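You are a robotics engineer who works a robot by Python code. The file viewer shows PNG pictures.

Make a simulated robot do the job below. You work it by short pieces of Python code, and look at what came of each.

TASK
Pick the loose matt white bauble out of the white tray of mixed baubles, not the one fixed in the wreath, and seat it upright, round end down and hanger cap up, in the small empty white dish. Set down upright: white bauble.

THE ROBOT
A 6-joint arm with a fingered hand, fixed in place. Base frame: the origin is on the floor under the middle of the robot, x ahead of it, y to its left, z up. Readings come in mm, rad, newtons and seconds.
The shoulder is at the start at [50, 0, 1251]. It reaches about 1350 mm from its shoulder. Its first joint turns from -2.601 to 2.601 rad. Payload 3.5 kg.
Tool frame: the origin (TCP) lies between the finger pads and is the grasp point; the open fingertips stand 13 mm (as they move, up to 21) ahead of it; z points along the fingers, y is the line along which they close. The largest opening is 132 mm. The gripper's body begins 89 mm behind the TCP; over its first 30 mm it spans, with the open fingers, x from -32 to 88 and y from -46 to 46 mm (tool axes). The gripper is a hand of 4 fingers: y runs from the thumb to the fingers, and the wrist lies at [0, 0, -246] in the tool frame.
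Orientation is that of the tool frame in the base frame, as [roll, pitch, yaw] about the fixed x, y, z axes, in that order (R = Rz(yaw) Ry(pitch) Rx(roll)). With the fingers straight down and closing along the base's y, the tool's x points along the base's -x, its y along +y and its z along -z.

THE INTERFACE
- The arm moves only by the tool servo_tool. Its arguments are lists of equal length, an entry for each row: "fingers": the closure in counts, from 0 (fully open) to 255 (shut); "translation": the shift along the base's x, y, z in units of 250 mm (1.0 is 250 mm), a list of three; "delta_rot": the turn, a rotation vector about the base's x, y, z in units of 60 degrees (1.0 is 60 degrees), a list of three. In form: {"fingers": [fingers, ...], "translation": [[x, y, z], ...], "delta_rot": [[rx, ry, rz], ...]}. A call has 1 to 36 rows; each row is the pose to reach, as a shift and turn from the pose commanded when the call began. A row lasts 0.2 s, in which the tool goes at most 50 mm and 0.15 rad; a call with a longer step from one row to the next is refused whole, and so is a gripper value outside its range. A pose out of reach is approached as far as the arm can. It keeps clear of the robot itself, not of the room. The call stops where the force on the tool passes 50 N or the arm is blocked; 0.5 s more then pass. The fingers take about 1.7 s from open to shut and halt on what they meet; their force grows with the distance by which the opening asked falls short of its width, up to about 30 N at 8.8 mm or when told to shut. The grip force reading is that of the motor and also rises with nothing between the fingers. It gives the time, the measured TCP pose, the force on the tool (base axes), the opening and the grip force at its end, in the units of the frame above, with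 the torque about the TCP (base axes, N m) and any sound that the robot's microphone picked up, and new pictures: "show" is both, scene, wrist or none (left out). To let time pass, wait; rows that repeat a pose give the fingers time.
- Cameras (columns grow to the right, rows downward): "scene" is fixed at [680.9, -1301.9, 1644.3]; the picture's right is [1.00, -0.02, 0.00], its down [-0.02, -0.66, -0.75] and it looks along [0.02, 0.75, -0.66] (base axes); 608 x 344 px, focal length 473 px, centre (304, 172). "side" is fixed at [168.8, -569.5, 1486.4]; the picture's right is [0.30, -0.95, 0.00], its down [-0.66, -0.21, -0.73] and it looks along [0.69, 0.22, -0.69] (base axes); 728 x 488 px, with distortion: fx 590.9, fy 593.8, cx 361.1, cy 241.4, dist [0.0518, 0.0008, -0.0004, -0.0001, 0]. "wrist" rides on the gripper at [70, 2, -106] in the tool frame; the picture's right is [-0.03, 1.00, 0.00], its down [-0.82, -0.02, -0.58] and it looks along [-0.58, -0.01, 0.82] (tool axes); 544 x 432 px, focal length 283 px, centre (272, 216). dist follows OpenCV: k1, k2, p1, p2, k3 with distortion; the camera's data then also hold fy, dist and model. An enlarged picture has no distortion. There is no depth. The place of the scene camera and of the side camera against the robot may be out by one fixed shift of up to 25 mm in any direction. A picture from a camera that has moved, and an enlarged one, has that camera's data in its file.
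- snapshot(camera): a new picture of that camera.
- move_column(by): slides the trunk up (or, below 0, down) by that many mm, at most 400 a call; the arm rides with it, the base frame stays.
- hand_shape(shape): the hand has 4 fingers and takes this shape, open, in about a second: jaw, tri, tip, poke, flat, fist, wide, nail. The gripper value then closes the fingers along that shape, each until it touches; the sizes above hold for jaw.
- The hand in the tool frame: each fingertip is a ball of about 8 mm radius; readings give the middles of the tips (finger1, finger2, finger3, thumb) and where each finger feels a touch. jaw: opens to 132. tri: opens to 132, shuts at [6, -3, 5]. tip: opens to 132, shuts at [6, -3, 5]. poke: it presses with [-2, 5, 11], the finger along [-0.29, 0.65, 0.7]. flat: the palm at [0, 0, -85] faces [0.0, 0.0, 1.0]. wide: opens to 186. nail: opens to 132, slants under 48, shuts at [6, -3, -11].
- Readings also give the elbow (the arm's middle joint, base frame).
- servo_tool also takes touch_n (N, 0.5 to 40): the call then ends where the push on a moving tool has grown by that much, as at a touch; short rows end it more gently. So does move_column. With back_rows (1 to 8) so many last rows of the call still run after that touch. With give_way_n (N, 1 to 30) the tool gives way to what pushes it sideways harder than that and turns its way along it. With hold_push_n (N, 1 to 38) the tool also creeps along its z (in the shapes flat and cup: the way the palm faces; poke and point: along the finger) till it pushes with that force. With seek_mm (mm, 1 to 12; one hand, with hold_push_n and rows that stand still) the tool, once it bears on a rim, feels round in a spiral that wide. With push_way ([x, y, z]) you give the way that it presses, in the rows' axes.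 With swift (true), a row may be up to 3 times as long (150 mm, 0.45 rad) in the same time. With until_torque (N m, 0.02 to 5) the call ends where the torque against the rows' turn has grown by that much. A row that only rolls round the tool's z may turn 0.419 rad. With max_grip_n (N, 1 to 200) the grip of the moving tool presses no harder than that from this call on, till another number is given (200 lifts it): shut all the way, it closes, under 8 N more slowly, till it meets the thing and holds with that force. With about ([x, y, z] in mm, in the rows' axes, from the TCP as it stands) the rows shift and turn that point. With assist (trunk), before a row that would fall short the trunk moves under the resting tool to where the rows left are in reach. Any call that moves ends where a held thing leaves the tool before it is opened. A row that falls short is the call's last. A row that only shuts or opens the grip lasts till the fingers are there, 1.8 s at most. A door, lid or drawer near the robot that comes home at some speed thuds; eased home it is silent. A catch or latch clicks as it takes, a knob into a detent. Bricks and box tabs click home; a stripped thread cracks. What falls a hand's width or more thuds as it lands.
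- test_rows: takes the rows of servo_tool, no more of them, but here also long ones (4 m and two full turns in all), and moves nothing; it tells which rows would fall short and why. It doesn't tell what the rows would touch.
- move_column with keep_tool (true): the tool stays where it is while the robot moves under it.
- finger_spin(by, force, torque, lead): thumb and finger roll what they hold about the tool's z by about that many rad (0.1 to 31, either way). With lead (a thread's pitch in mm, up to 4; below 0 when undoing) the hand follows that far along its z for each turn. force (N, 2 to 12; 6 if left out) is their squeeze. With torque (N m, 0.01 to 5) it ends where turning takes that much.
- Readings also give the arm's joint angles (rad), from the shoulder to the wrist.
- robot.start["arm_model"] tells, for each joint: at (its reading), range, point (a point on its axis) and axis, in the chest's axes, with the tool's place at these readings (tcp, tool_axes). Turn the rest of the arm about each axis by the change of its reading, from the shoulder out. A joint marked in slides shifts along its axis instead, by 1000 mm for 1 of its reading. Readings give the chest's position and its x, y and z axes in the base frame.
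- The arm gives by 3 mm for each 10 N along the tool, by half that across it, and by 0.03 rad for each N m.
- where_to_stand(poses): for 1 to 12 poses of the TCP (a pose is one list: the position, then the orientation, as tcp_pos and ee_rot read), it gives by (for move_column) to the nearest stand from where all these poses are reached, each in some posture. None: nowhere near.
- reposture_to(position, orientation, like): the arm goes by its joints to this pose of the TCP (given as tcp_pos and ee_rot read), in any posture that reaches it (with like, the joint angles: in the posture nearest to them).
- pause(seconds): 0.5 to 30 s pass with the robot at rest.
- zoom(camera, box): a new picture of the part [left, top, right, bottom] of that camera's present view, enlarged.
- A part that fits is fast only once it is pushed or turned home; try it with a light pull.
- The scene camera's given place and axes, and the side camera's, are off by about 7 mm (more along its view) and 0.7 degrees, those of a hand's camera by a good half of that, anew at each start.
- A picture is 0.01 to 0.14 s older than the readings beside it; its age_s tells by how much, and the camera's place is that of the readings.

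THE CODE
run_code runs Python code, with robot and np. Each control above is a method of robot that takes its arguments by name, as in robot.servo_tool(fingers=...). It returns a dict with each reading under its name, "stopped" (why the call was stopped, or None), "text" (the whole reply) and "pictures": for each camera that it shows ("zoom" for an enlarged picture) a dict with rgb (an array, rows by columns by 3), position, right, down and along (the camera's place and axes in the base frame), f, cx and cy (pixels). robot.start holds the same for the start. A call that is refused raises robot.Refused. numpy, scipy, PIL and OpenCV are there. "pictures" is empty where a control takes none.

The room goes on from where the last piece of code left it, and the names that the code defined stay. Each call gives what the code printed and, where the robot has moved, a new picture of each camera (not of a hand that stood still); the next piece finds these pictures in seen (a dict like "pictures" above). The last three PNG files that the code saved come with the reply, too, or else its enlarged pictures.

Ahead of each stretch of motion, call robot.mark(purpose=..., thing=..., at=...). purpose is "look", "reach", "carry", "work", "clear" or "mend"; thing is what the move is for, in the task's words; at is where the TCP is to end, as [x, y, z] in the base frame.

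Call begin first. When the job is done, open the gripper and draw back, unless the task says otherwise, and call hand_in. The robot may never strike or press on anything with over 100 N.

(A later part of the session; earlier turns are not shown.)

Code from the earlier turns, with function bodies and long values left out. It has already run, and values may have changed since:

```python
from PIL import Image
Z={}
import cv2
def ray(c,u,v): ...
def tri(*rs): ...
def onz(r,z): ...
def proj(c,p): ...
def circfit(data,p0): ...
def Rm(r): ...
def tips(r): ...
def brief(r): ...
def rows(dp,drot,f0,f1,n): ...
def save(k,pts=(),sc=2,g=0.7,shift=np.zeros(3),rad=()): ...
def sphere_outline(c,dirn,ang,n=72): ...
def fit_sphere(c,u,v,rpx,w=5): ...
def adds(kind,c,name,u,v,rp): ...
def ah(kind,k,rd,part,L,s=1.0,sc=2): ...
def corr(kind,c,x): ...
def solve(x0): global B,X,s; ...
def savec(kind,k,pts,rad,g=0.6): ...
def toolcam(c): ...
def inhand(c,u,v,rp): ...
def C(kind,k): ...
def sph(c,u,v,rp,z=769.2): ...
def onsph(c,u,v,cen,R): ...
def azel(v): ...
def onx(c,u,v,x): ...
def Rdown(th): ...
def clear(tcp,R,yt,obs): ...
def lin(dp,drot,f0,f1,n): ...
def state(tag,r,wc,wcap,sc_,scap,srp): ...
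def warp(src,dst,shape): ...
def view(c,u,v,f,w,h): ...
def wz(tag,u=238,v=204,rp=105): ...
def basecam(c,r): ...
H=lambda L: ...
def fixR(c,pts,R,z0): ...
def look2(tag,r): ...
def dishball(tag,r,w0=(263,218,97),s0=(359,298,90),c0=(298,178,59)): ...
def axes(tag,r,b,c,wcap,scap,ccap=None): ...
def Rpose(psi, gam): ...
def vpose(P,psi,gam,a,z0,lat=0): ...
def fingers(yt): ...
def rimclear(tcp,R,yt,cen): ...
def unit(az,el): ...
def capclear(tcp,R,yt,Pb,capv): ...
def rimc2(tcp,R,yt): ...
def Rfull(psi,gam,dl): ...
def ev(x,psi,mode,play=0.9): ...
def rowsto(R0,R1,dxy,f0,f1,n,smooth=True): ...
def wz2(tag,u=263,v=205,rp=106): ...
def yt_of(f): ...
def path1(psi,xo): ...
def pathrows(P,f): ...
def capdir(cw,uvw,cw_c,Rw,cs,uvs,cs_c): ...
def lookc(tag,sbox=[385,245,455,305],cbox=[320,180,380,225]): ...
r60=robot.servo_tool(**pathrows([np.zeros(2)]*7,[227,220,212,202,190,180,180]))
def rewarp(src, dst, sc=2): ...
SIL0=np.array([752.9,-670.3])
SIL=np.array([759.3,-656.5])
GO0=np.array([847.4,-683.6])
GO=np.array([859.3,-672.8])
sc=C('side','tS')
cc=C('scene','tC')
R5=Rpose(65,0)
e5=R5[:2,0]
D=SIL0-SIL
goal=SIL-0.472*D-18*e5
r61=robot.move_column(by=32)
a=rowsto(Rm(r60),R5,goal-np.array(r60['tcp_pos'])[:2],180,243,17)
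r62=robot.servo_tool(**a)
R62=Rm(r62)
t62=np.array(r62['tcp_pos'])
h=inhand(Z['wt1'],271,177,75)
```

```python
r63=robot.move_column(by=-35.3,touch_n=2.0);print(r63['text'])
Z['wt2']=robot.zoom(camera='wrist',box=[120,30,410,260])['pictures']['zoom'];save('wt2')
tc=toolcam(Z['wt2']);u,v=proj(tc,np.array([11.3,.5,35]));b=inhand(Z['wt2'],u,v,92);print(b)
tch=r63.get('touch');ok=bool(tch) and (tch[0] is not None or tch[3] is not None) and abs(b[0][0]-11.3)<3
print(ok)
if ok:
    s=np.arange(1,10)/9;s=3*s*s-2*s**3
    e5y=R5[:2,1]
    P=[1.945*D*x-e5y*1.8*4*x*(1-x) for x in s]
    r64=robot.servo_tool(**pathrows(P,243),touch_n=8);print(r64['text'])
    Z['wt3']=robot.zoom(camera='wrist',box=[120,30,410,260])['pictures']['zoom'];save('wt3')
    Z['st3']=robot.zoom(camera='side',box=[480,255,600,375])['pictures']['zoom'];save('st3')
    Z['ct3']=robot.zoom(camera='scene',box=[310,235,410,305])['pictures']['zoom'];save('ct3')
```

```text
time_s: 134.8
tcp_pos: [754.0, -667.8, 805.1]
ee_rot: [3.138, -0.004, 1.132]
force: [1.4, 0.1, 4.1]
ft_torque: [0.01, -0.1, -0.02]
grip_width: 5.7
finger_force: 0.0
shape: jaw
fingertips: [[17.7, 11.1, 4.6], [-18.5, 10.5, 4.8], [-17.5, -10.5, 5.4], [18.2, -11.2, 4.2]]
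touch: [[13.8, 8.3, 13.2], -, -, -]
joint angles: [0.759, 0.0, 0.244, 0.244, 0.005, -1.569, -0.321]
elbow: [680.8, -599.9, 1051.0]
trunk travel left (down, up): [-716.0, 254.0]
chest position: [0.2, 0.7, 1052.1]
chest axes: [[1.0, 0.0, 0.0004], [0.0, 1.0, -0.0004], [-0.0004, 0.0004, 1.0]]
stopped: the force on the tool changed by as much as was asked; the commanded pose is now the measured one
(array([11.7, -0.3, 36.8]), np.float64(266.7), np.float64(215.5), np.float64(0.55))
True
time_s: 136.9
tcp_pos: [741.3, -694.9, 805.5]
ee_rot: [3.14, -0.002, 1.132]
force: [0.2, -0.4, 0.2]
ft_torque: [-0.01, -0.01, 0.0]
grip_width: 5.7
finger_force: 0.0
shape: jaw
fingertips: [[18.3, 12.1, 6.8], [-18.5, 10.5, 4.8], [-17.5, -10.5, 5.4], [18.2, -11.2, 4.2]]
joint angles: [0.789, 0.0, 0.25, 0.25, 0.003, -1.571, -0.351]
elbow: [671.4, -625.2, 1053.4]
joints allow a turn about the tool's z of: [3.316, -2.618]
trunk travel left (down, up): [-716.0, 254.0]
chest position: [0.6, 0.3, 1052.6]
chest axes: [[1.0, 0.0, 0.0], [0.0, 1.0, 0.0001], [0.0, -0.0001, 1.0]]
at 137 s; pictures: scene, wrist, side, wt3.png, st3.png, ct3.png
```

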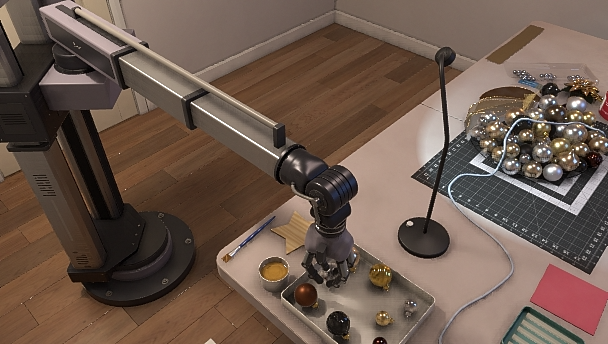

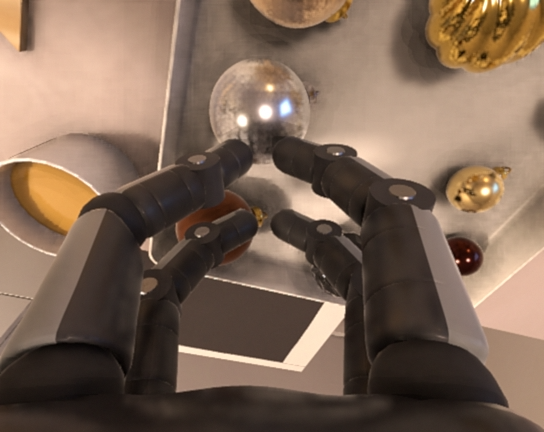

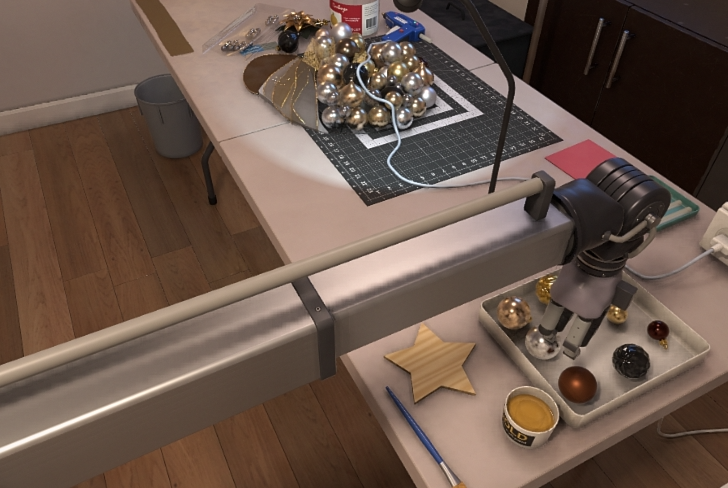

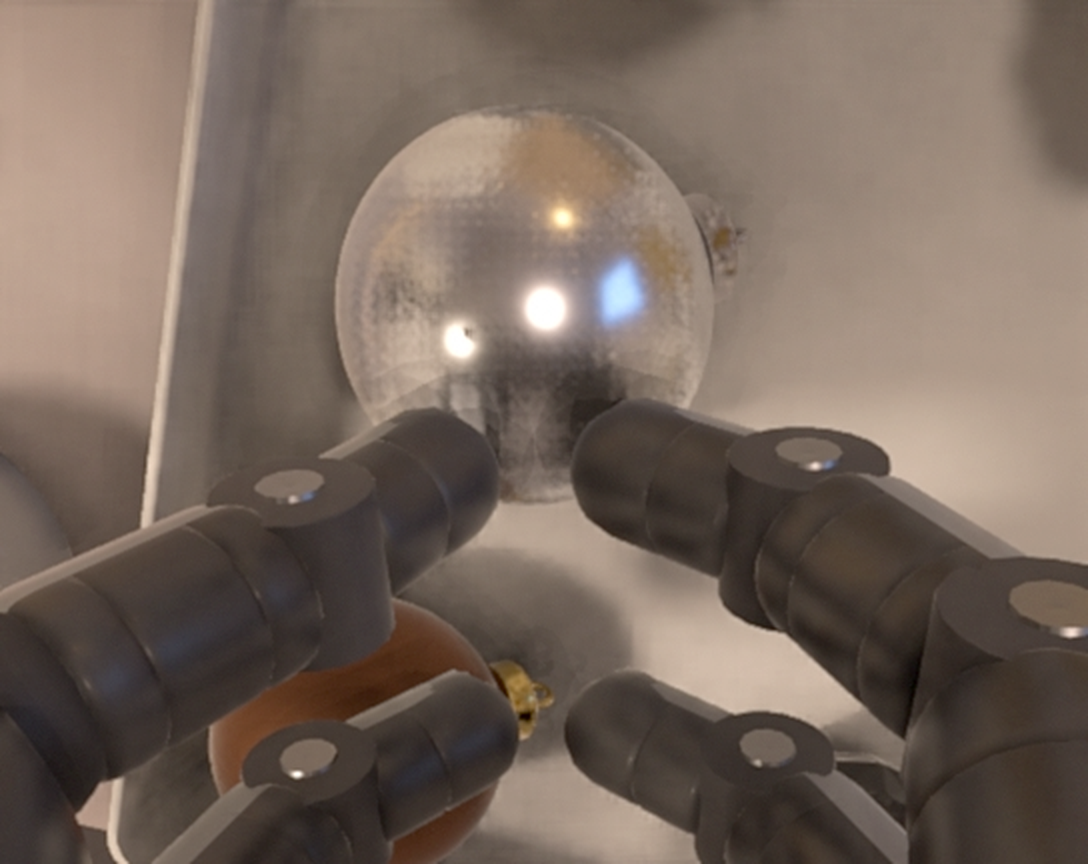

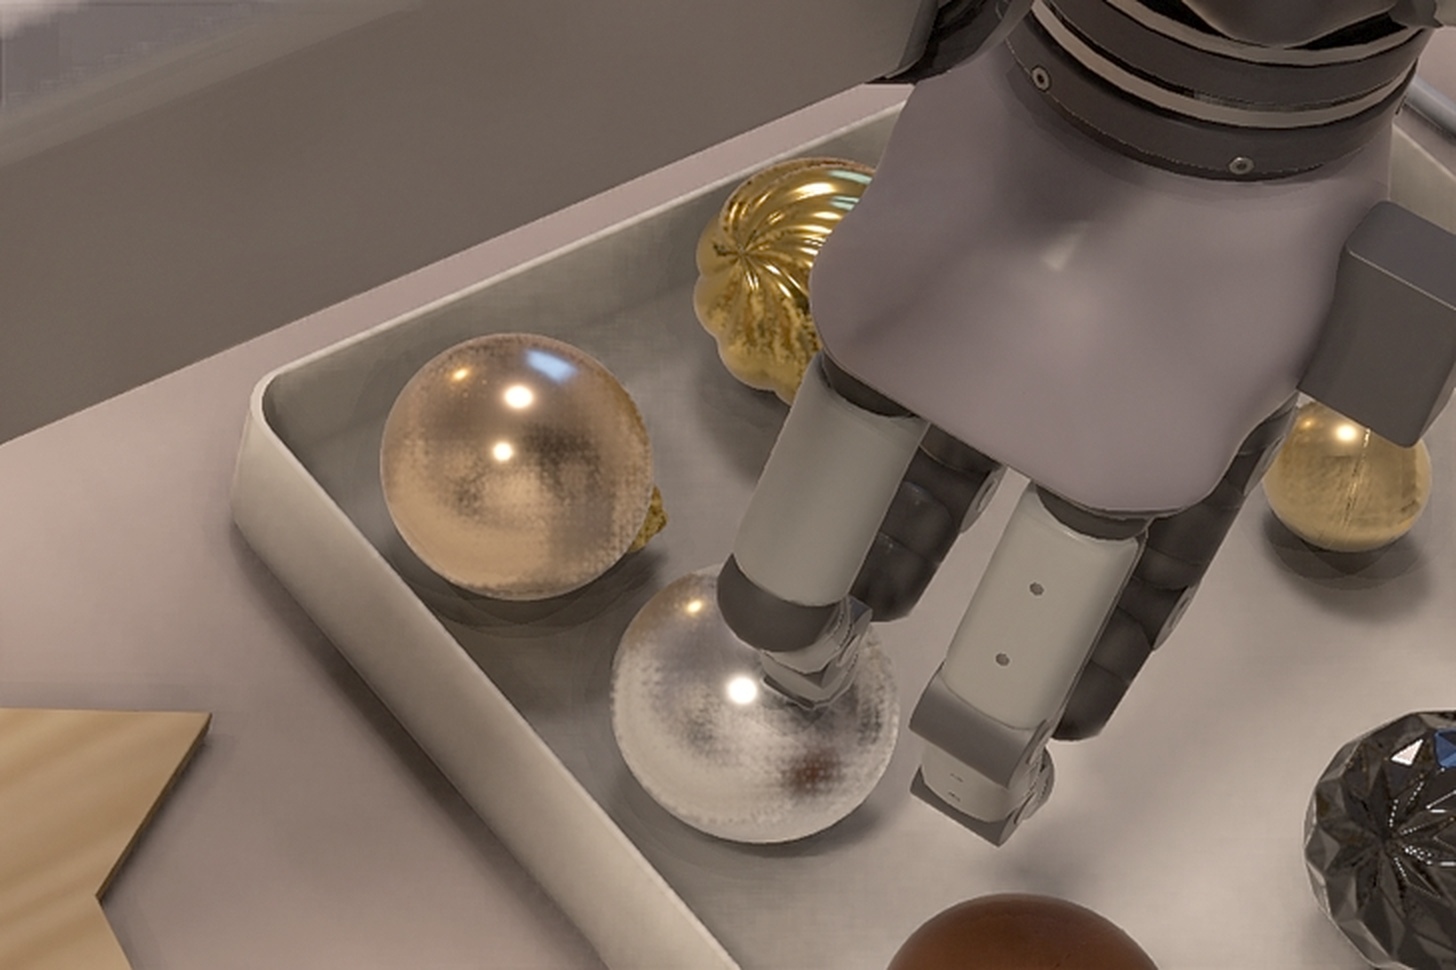

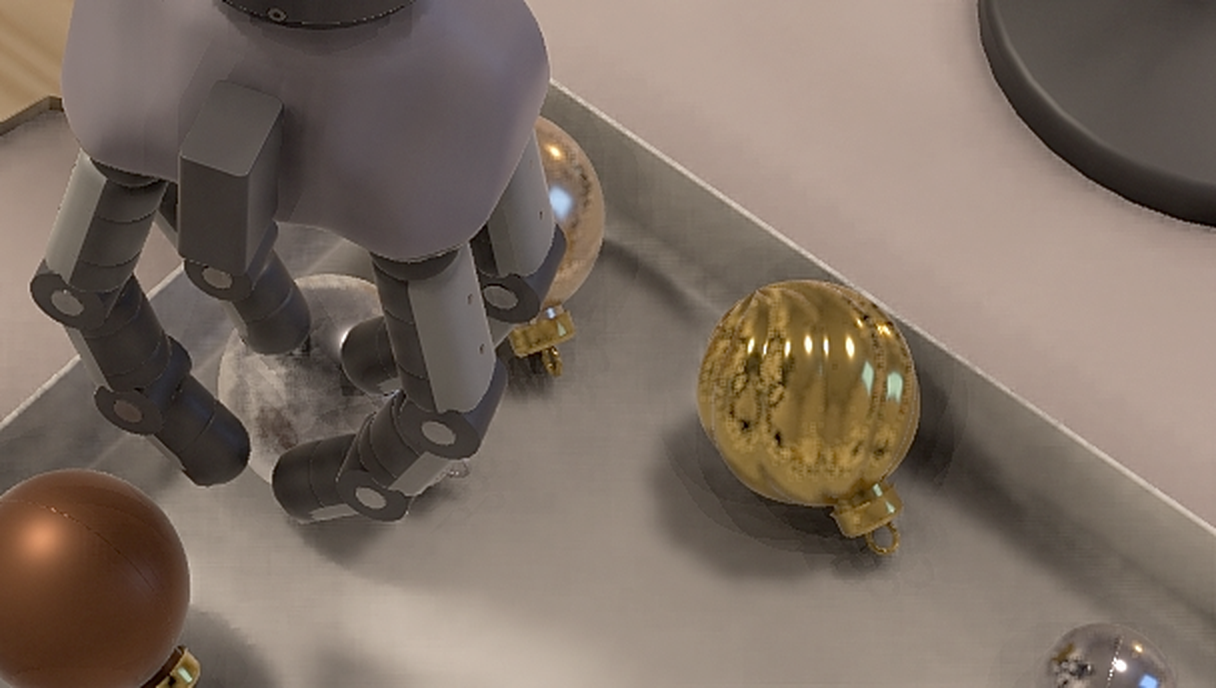

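```python
R6=Rpose(42,0);e6=R6[:2,0];e6y=R6[:2,1];DG=GO0-GO
goal=GO+np.array([0.6,-0.6])-0.472*DG-18*e6;print(goal)
robot.mark(purpose='mend',thing='gold ribbed bauble in the tray',at=[float(goal[0]),float(goal[1]),804.5])
r65=robot.move_column(by=14);print(r65['stopped'],r65['tcp_pos'])
r66=robot.servo_tool(**rowsto(Rm(r64),R6,goal-np.array(r64['tcp_pos'])[:2],243,243,7));print(r66['text'])
Z['wt4']=robot.zoom(camera='wrist',box=[120,30,410,260])['pictures']['zoom'];save('wt4')
Z['st4']=robot.zoom(camera='side',box=[480,255,600,375])['pictures']['zoom'];save('st4')
Z['ct4']=robot.zoom(camera='scene',box=[310,235,410,305])['pictures']['zoom'];save('ct4')
R66=Rm(r66);t66=np.array(r66['tcp_pos']);g=R66.T@(np.r_[GO+[.6,-.6],768.0]-t66);print(g,2*proj(toolcam(Z['wt4']),g))
```

```text
[ 852.14019314 -680.34675091]
None [742.0, -693.7, 818.3]
time_s: 139.6
tcp_pos: [852.9, -678.6, 818.1]
ee_rot: [3.14, -0.006, 0.73]
force: [0.2, 1.2, -0.6]
ft_torque: [0.01, -0.01, 0.0]
grip_width: 5.6
finger_force: 0.0
shape: jaw
fingertips: [[18.7, 10.2, 5.8], [-18.5, 10.5, 4.8], [-17.5, -10.5, 5.4], [18.2, -11.2, 4.2]]
joint angles: [0.703, 0.0, 0.286, 0.286, 0.005, -1.569, 0.138]
elbow: [774.7, -615.0, 1067.0]
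joints allow a turn about the tool's z of: [2.793, -3.142]
trunk travel left (down, up): [-730.0, 240.0]
chest position: [0.4, 0.0, 1065.8]
chest axes: [[1.0, 0.0001, 0.0001], [-0.0001, 1.0, 0.0], [-0.0001, 0.0, 1.0]]
[ 8.38318841  0.71330609 50.1524012 ] [542.74548233 418.87158521]
at 140 s; pictures: scene, wrist, side, wt4.png, st4.png, ct4.png
```

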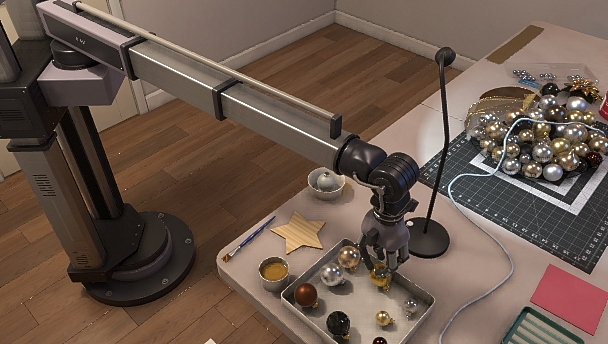

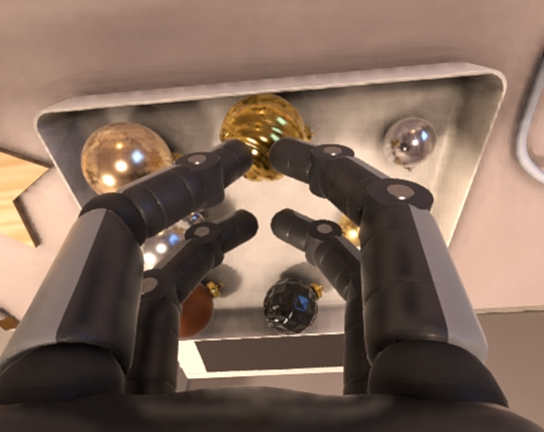

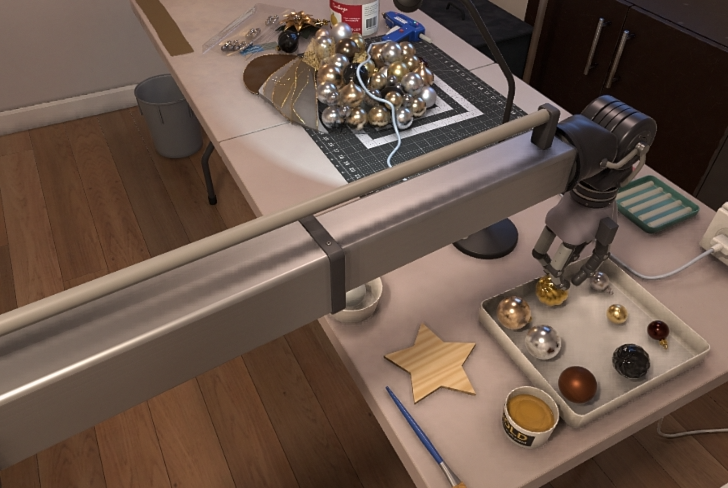

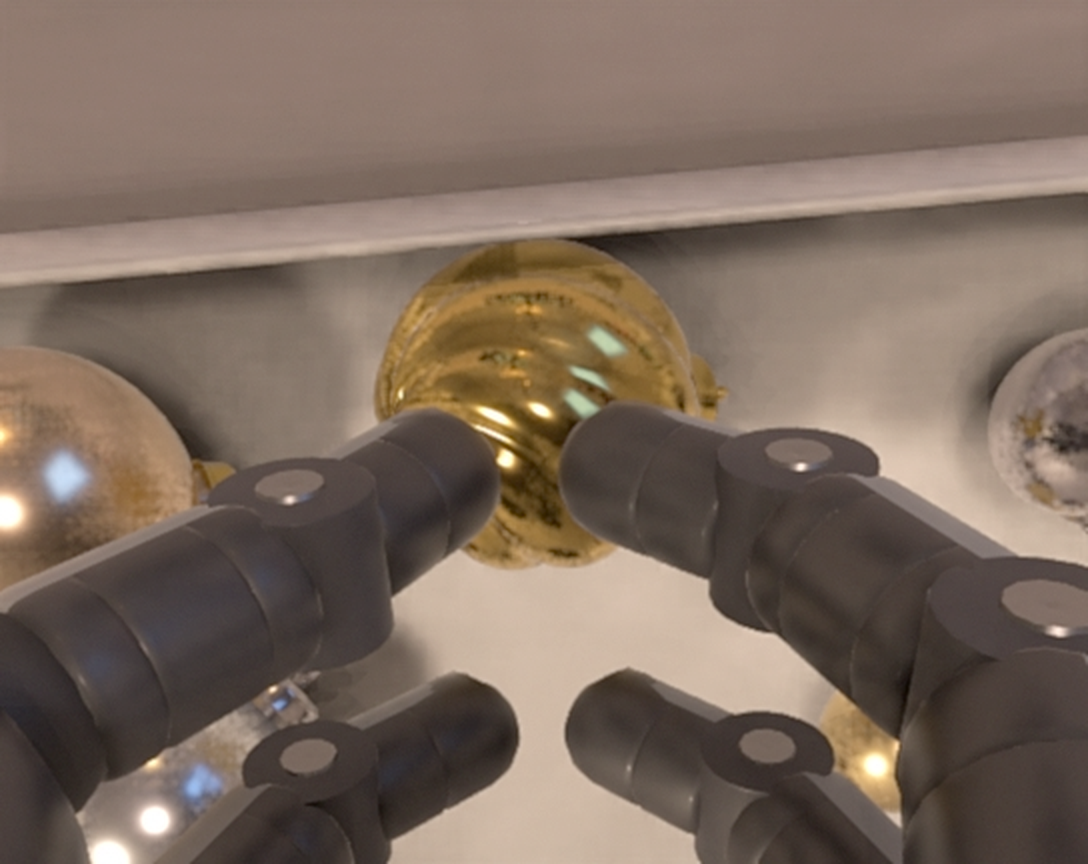

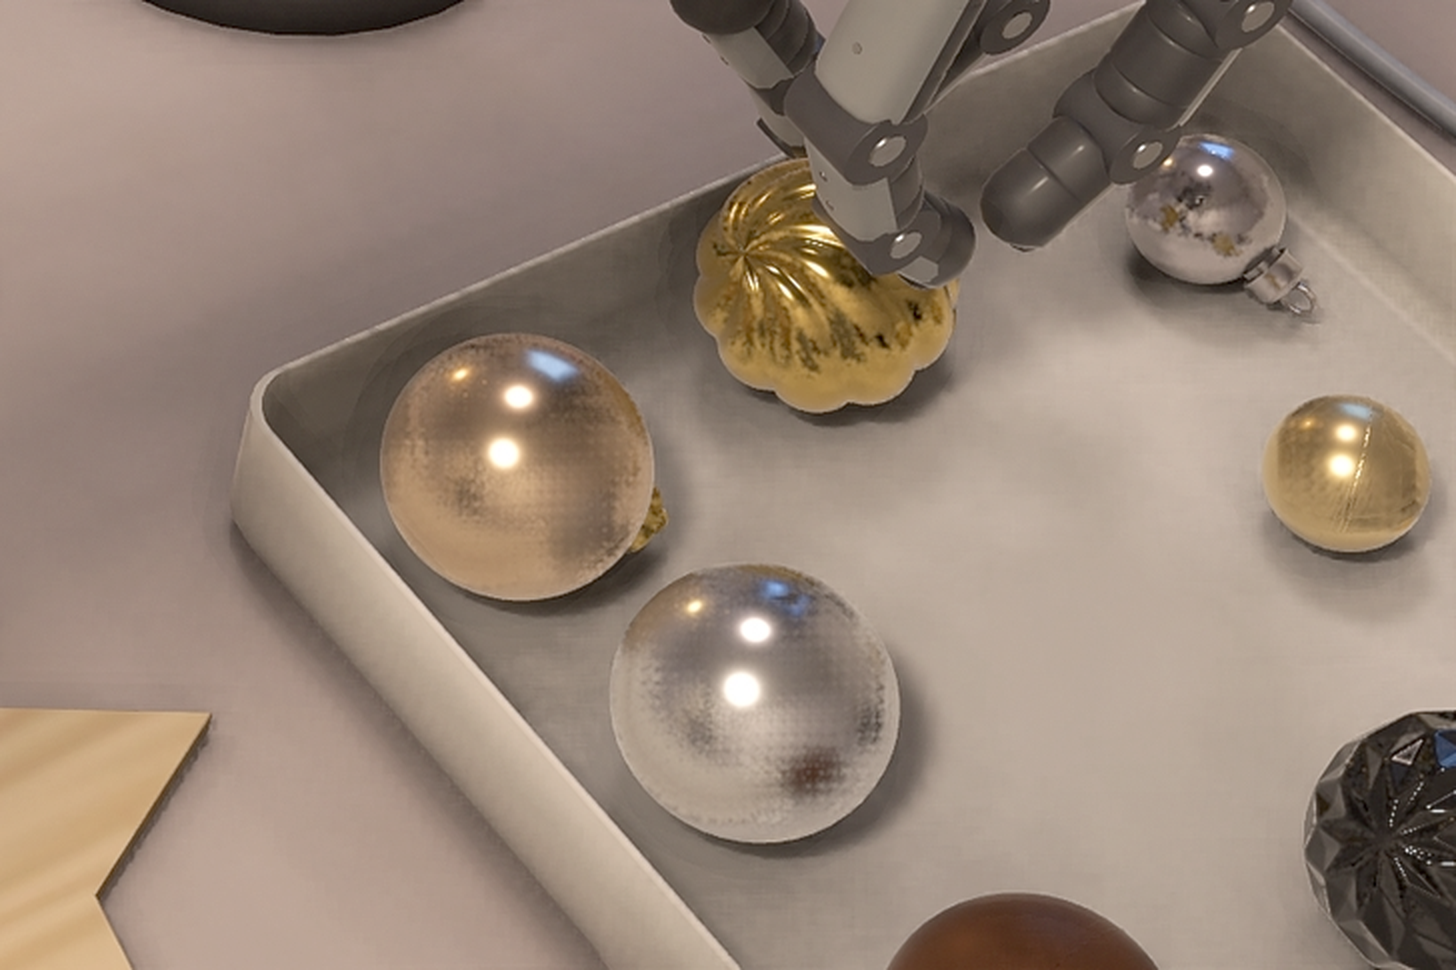

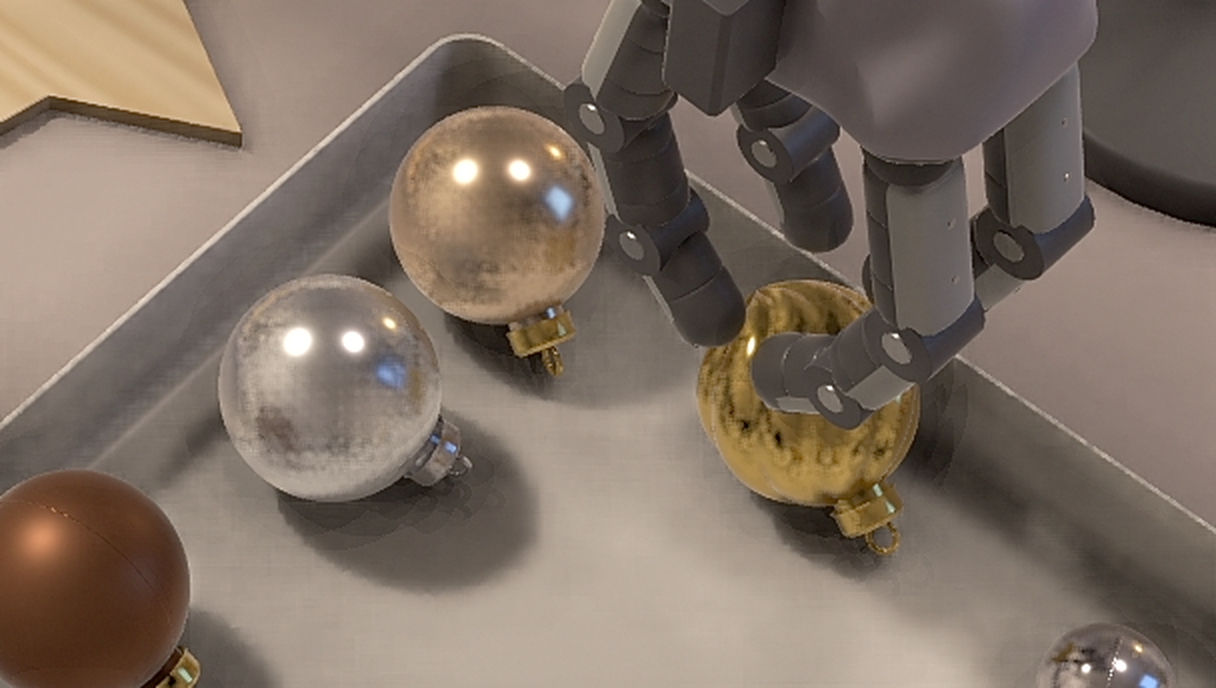

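```python
r67=robot.move_column(by=-16.5,touch_n=2.5);print(r67['text'])
tch=r67.get('touch');ok=bool(tch) and (tch[0] is not None or tch[3] is not None)
print(ok)
if ok:
    s=np.arange(1,10)/9;s=3*s*s-2*s**3
    P=[1.945*DG*x-e6y*1.5*4*x*(1-x) for x in s]
    r68=robot.servo_tool(**pathrows(P,243),touch_n=8);print(r68['text'])
Z['wt5']=robot.zoom(camera='wrist',box=[120,30,410,260])['pictures']['zoom'];save('wt5')
Z['st5']=robot.zoom(camera='side',box=[480,255,600,375])['pictures']['zoom'];save('st5')
Z['ct5']=robot.zoom(camera='scene',box=[310,235,410,305])['pictures']['zoom'];save('ct5')
```

```text
time_s: 141.3
tcp_pos: [851.3, -679.5, 804.7]
ee_rot: [-3.14, -0.004, 0.732]
force: [0.4, -0.2, 1.1]
ft_torque: [-0.03, -0.02, -0.06]
grip_width: 5.9
finger_force: 0.1
shape: jaw
fingertips: [[18.7, 10.2, 5.8], [-18.5, 10.5, 4.8], [-17.5, -10.5, 5.4], [18.2, -11.2, 4.2]]
touch: [[14.4, 10.0, 15.1], -, -, [13.2, -12.9, 14.8]]
joint angles: [0.703, 0.0, 0.286, 0.286, 0.003, -1.571, 0.134]
elbow: [773.1, -614.5, 1050.0]
trunk travel left (down, up): [-716.0, 254.0]
chest position: [-0.1, 0.4, 1049.6]
chest axes: [[1.0, 0.0, 0.0002], [0.0, 1.0, -0.0002], [-0.0002, 0.0002, 1.0]]
stopped: the force on the tool changed by as much as was asked; the commanded pose is now the measured one
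True
time_s: 143.7
tcp_pos: [828.9, -699.5, 804.1]
ee_rot: [3.141, -0.006, 0.732]
force: [0.0, -0.5, 6.0]
ft_torque: [0.04, -0.11, -0.04]
grip_width: 7.3
finger_force: 0.1
shape: jaw
fingertips: [[17.9, 12.1, 5.7], [-18.5, 10.5, 4.8], [-17.5, -10.5, 5.4], [18.2, -11.2, 4.2]]
touch: [[22.9, 11.6, 14.9], -, -, [23.3, -13.2, 14.3]]
joint angles: [0.733, 0.0, 0.284, 0.284, 0.005, -1.569, 0.105]
elbow: [755.8, -634.9, 1049.8]
joints allow a turn about the tool's z of: [2.793, -2.967]
trunk travel left (down, up): [-716.0, 254.0]
chest position: [-0.2, 0.5, 1049.4]
chest axes: [[1.0, 0.0, 0.0004], [0.0, 1.0, -0.0003], [-0.0004, 0.0003, 1.0]]
at 144 s; pictures: scene, wrist, side, wt5.png, st5.png, ct5.png
```

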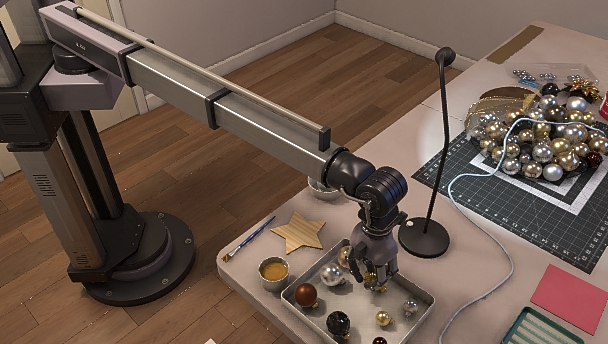

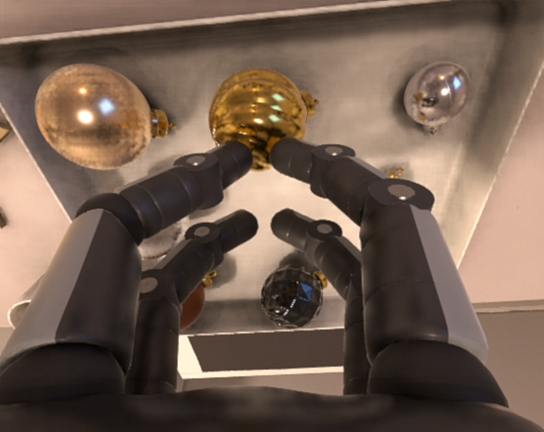

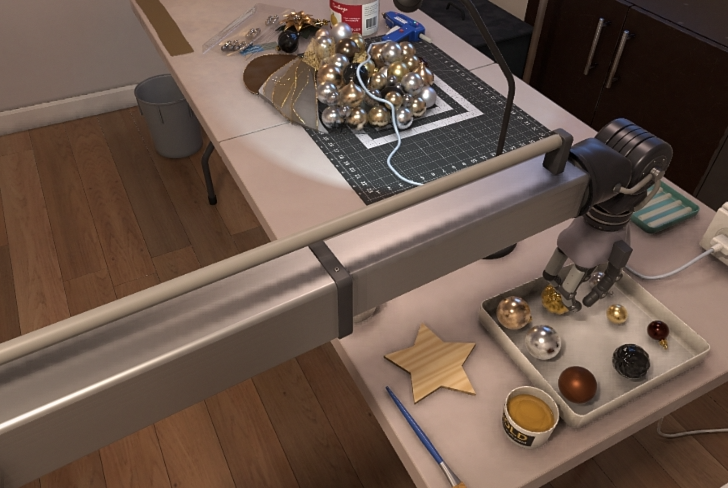

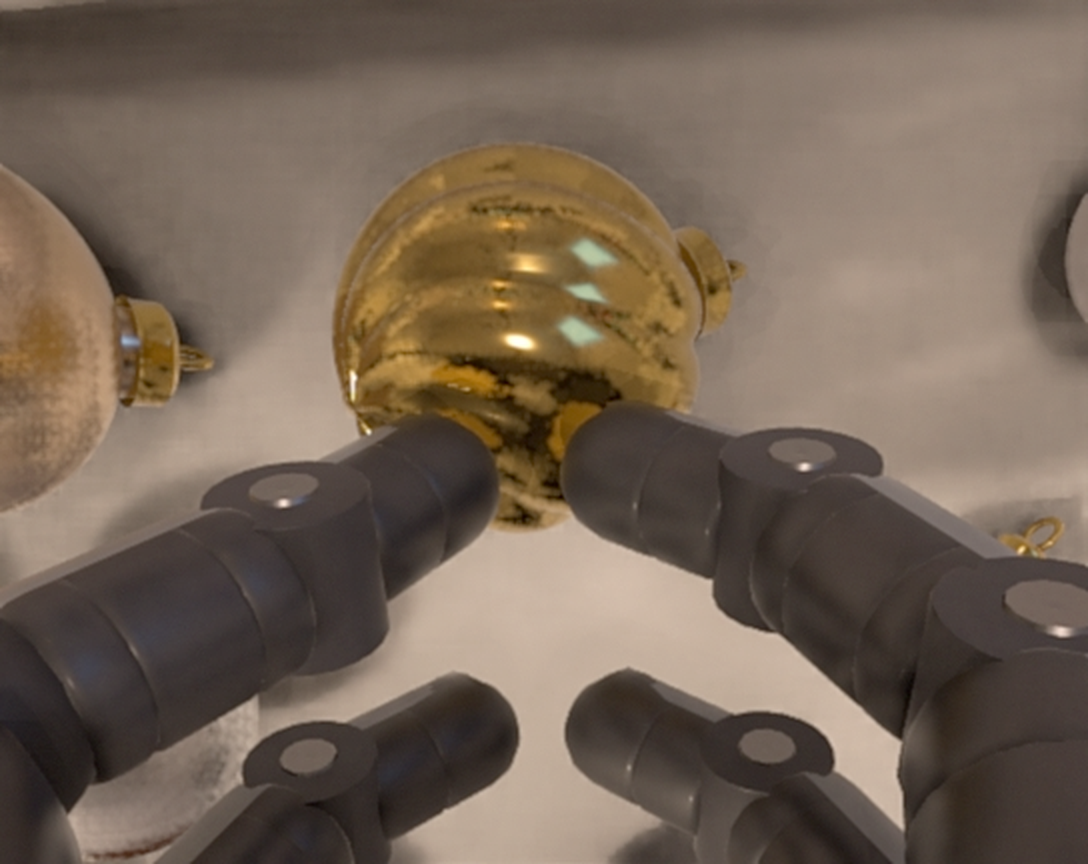

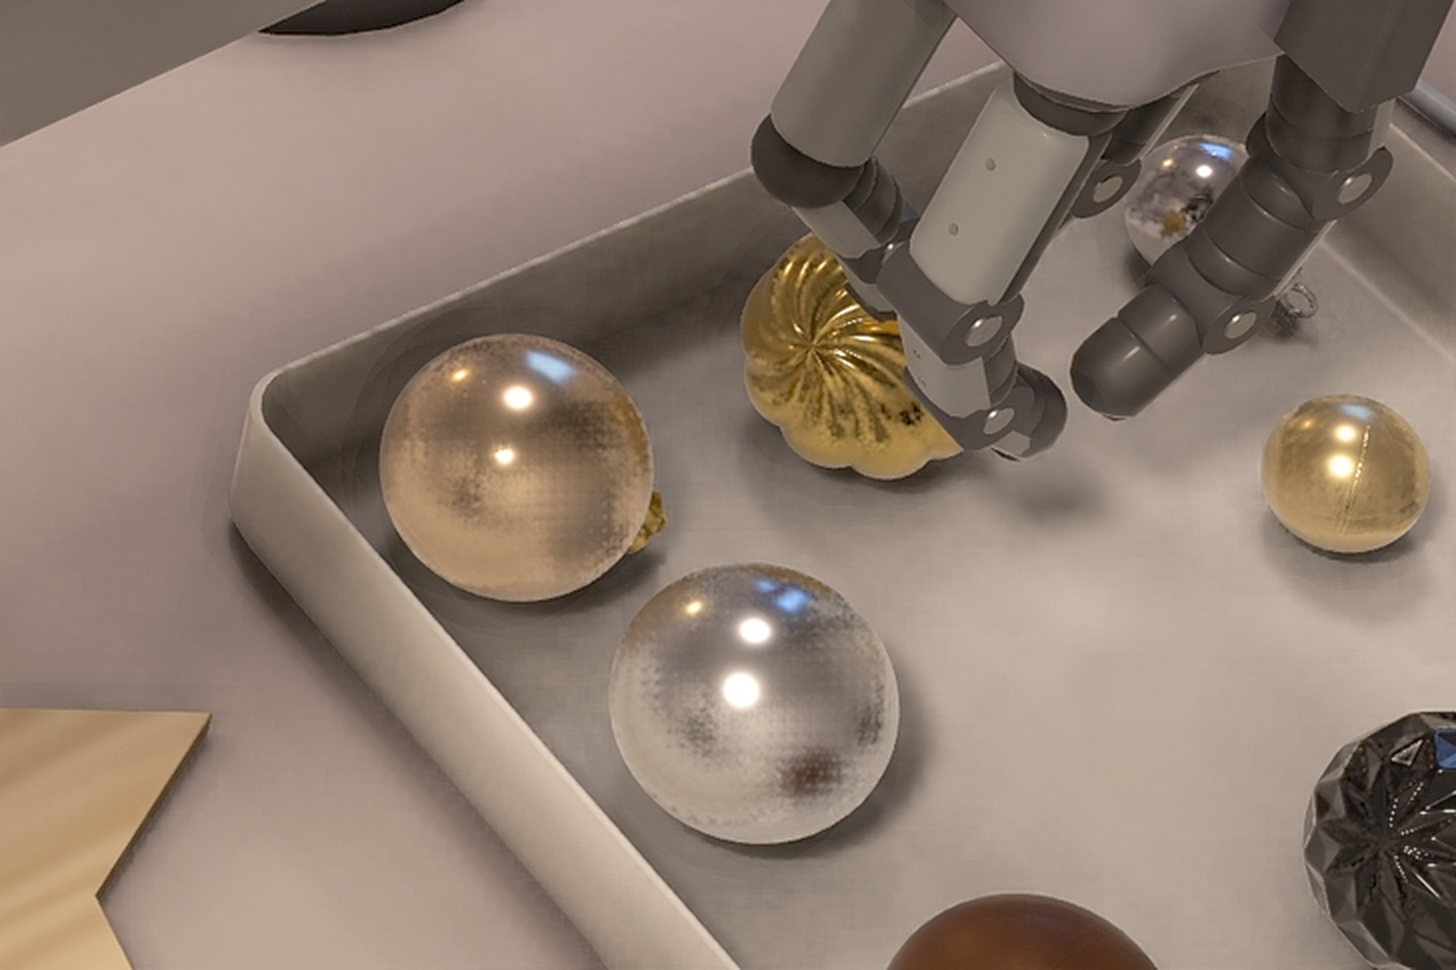

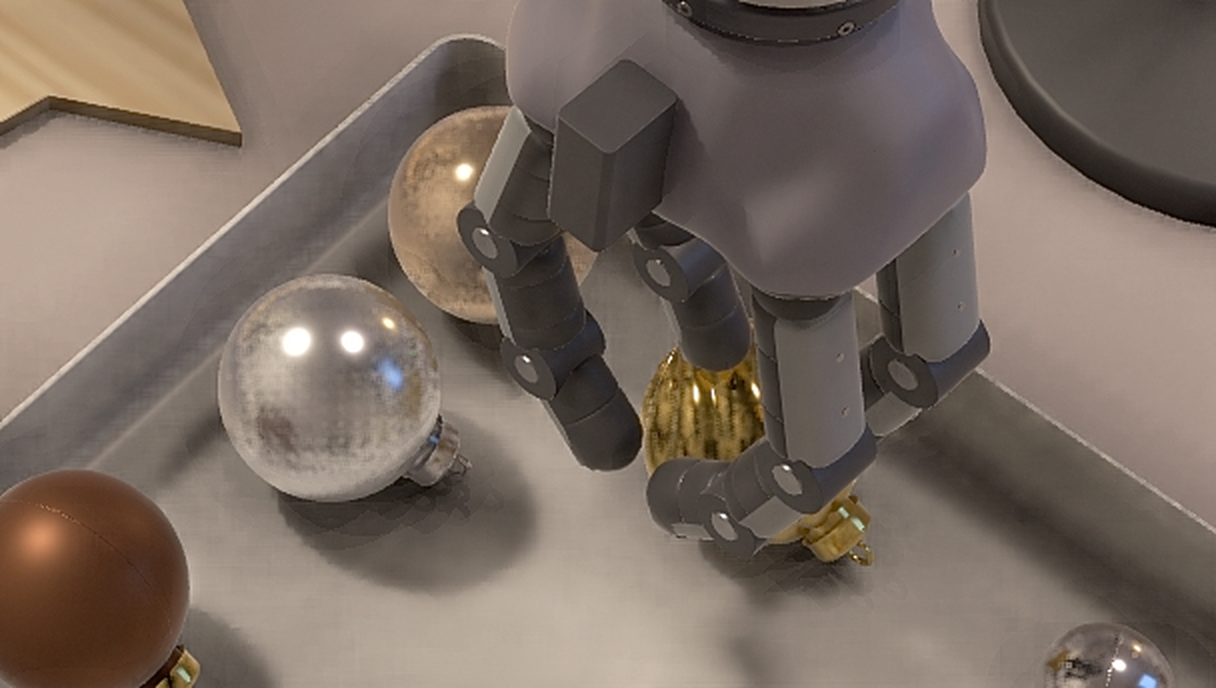

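```python
robot.mark(purpose='clear',thing='white tray of mixed baubles',at=[640,-530,924])
r69=robot.move_column(by=10,touch_n=15);print(r69['stopped'],r69['tcp_pos'],r69['force'])
r70=robot.move_column(by=110);print(r70['stopped'],r70['tcp_pos'])
d=np.array([640,-530])-np.array(r70['tcp_pos'])[:2]
r71=robot.servo_tool(**rows(np.r_[d,0],[0,0,0],243,0,12));print(r71['text'])
Z['fS']=robot.zoom(camera='side',box=[305,240,400,325])['pictures']['zoom'];save('fS')
Z['fC']=robot.zoom(camera='scene',box=[290,155,365,210])['pictures']['zoom'];save('fC')
Z['fT']=robot.zoom(camera='scene',box=[310,235,410,305])['pictures']['zoom'];save('fT')
```

```text
None [829.2, -700.0, 813.3] [-0.3, -0.3, 0.0]
None [829.3, -700.0, 924.1]
time_s: 149.5
tcp_pos: [640.1, -530.1, 924.5]
ee_rot: [-3.14, -0.003, 0.732]
force: [-0.2, -0.1, 0.2]
ft_torque: [-0.04, -0.02, 0.01]
grip_width: 95.4
finger_force: 0.0
shape: jaw
fingertips: [[18.4, 59.2, 5.8], [-17.6, 59.4, 6.8], [-18.4, -58.9, 6.4], [18.8, -58.8, 5.3]]
joint angles: [0.733, 0.0, 0.157, 0.157, 0.002, -1.571, 0.105]
elbow: [566.0, -462.5, 1168.0]
joints allow a turn about the tool's z of: [2.793, -2.967]
trunk travel left (down, up): [-836.0, 134.0]
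chest position: [-0.3, 0.8, 1171.6]
chest axes: [[1.0, 0.0, 0.0], [0.0, 1.0, 0.0], [0.0, 0.0, 1.0]]
at 150 s; pictures: scene, wrist, side, fS.png, fC.png, fT.png
```

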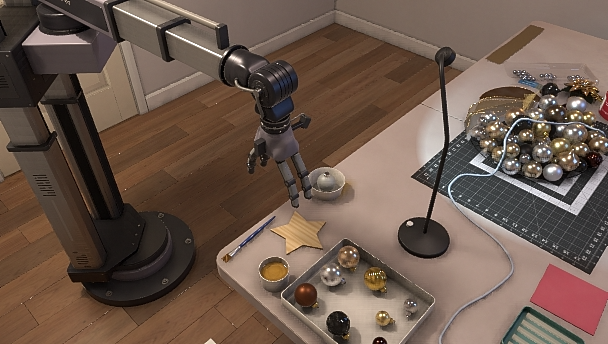

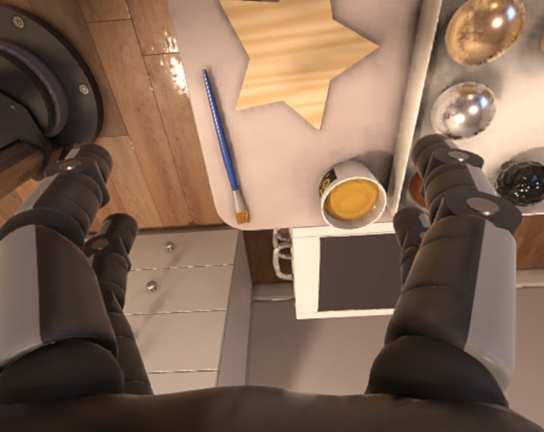

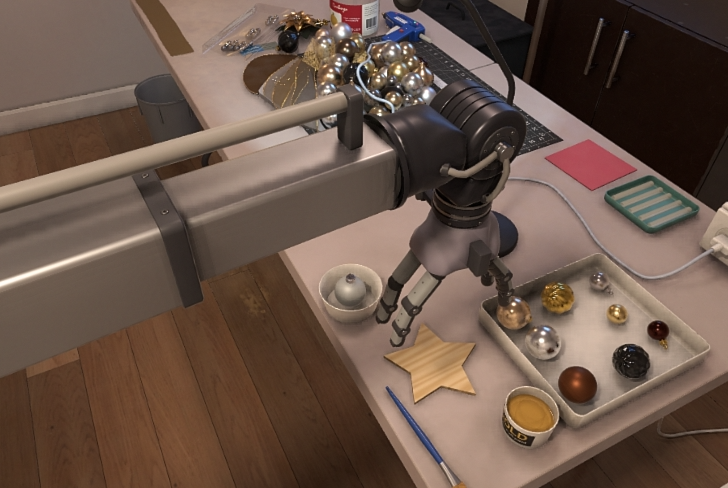

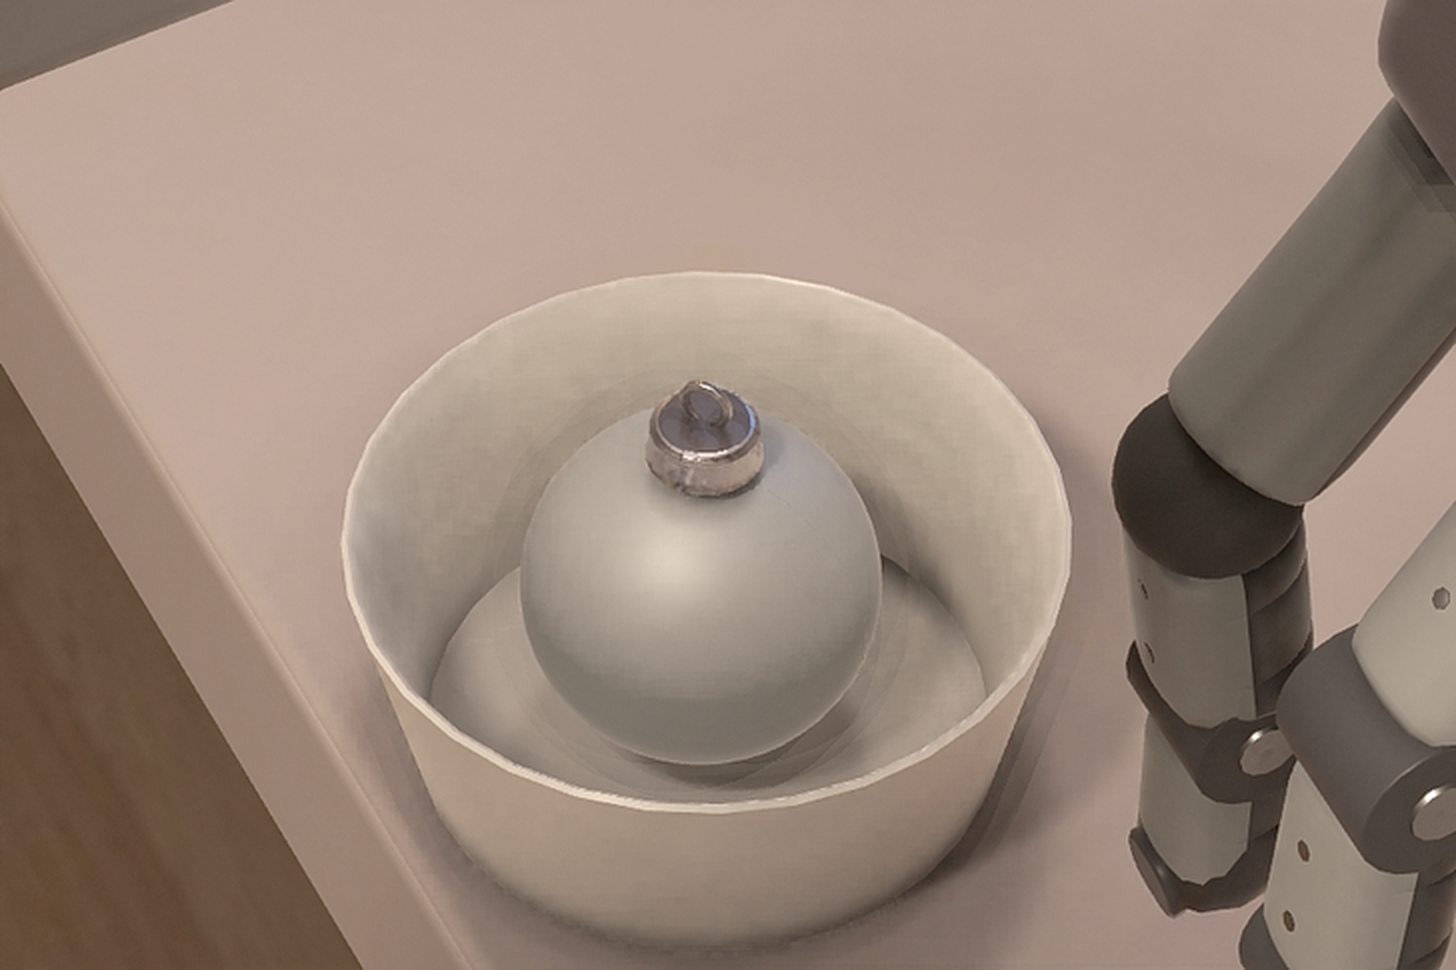

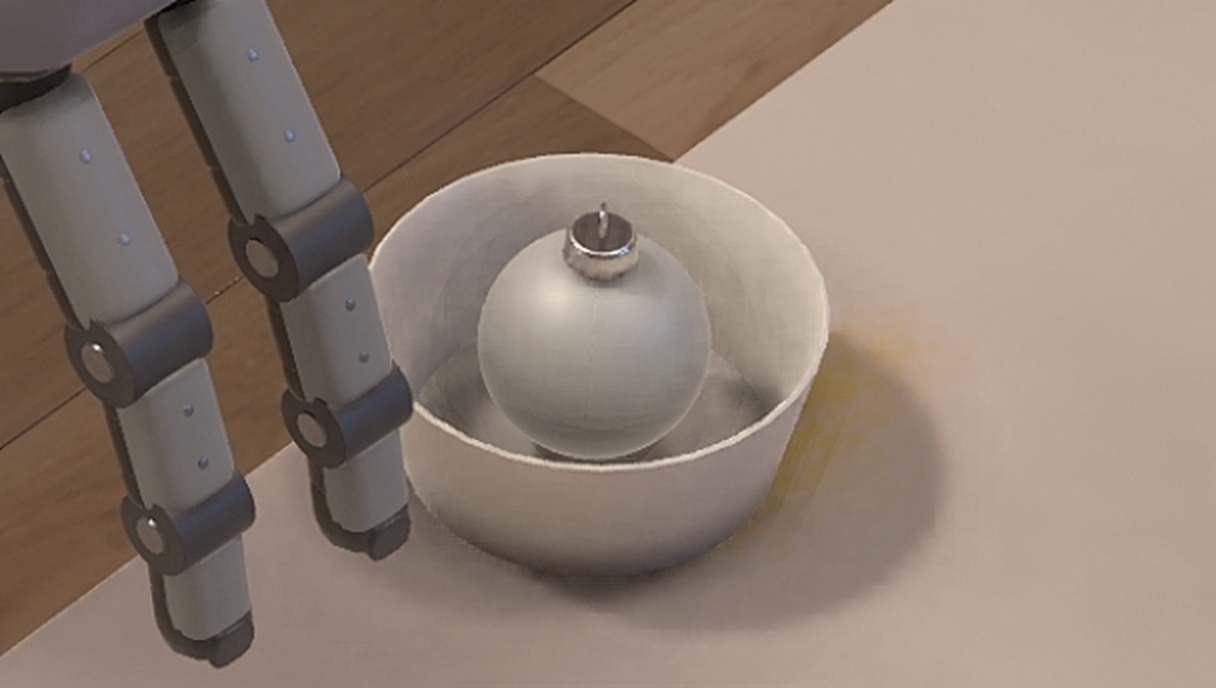

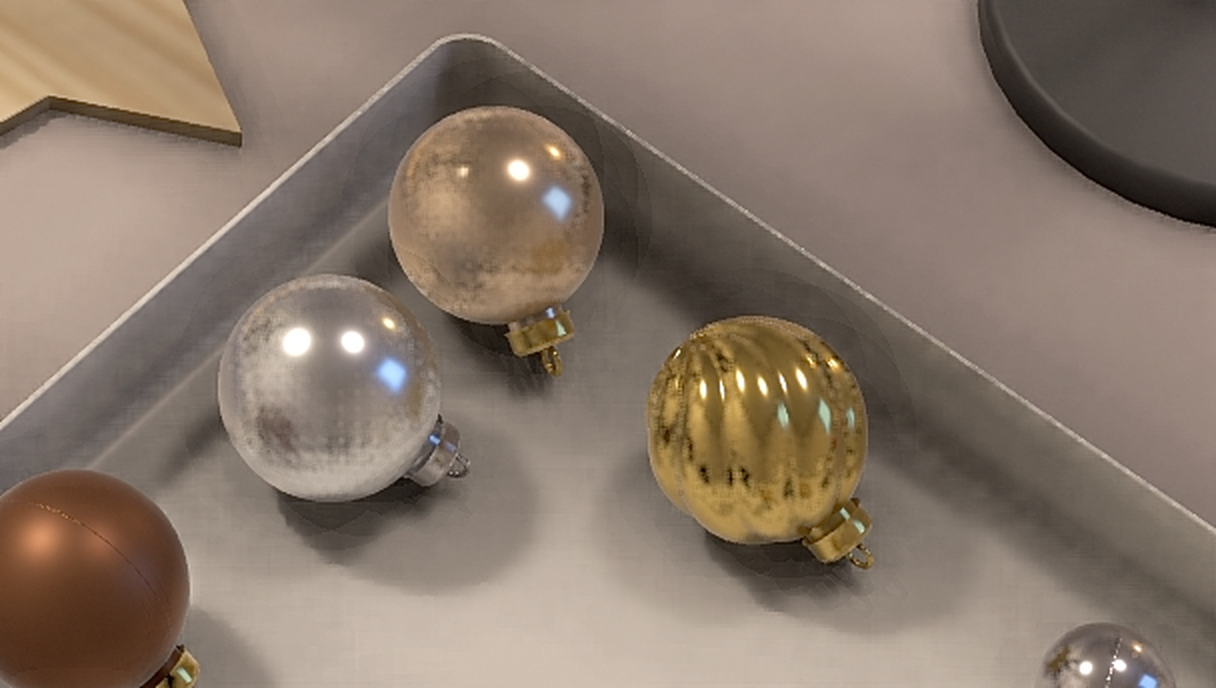

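```python
sc=C('side','fS');cc=C('scene','fC')
us,vs_,a1,m1=fit_sphere(sc,701/2,583/2,89.5,w=6);uc,vc,a2,m2=fit_sphere(cc,594/2,342/2,57.5,w=5)
b,e=tri(ray(sc,us,vs_),ray(cc,uc,vc));cap,e2=tri(ray(sc,704/2,422/2),ray(cc,602/2,231/2));print('white',b,e,'axis',azel(cap-b),e2)
ct_=C('scene','fT');print('silver',sph(ct_,330/2,388/2,56)[0].round(1),SIL0,'gold',onz(ray(ct_,757/2,430/2),769.2).round(1),GO0)
for cam in ('scene','side'):
    a=robot.start['pictures'][cam]['rgb'];n=robot.snapshot(camera=cam)['pictures'][cam]['rgb']
    df=np.clip(np.abs(a.astype(int)-n.astype(int)).max(2)*3,0,255).astype(np.uint8)
    Image.fromarray(np.vstack([np.hstack([a,n]),np.hstack([np.dstack([df]*3),np.zeros_like(a)])])).save('cmp_'+cam+'.png')
w=robot.snapshot(camera='wrist');Image.fromarray(w['pictures']['wrist']['rgb']).save('cmp_w.png');print(w['text'][:400])
```

```text
white [ 759.5 -369.9  769.2] [0.3, 0.3] axis (np.float64(-26.6), np.float64(88.8)) [0.4, 0.4]
silver [ 751.9 -668.1  769.2] [ 752.9 -670.3] gold [ 846.  -682.6  769.2] [ 847.4 -683.6]
taken
at 150 s; pictures: cmp_scene.png, cmp_side.png, cmp_w.png
```

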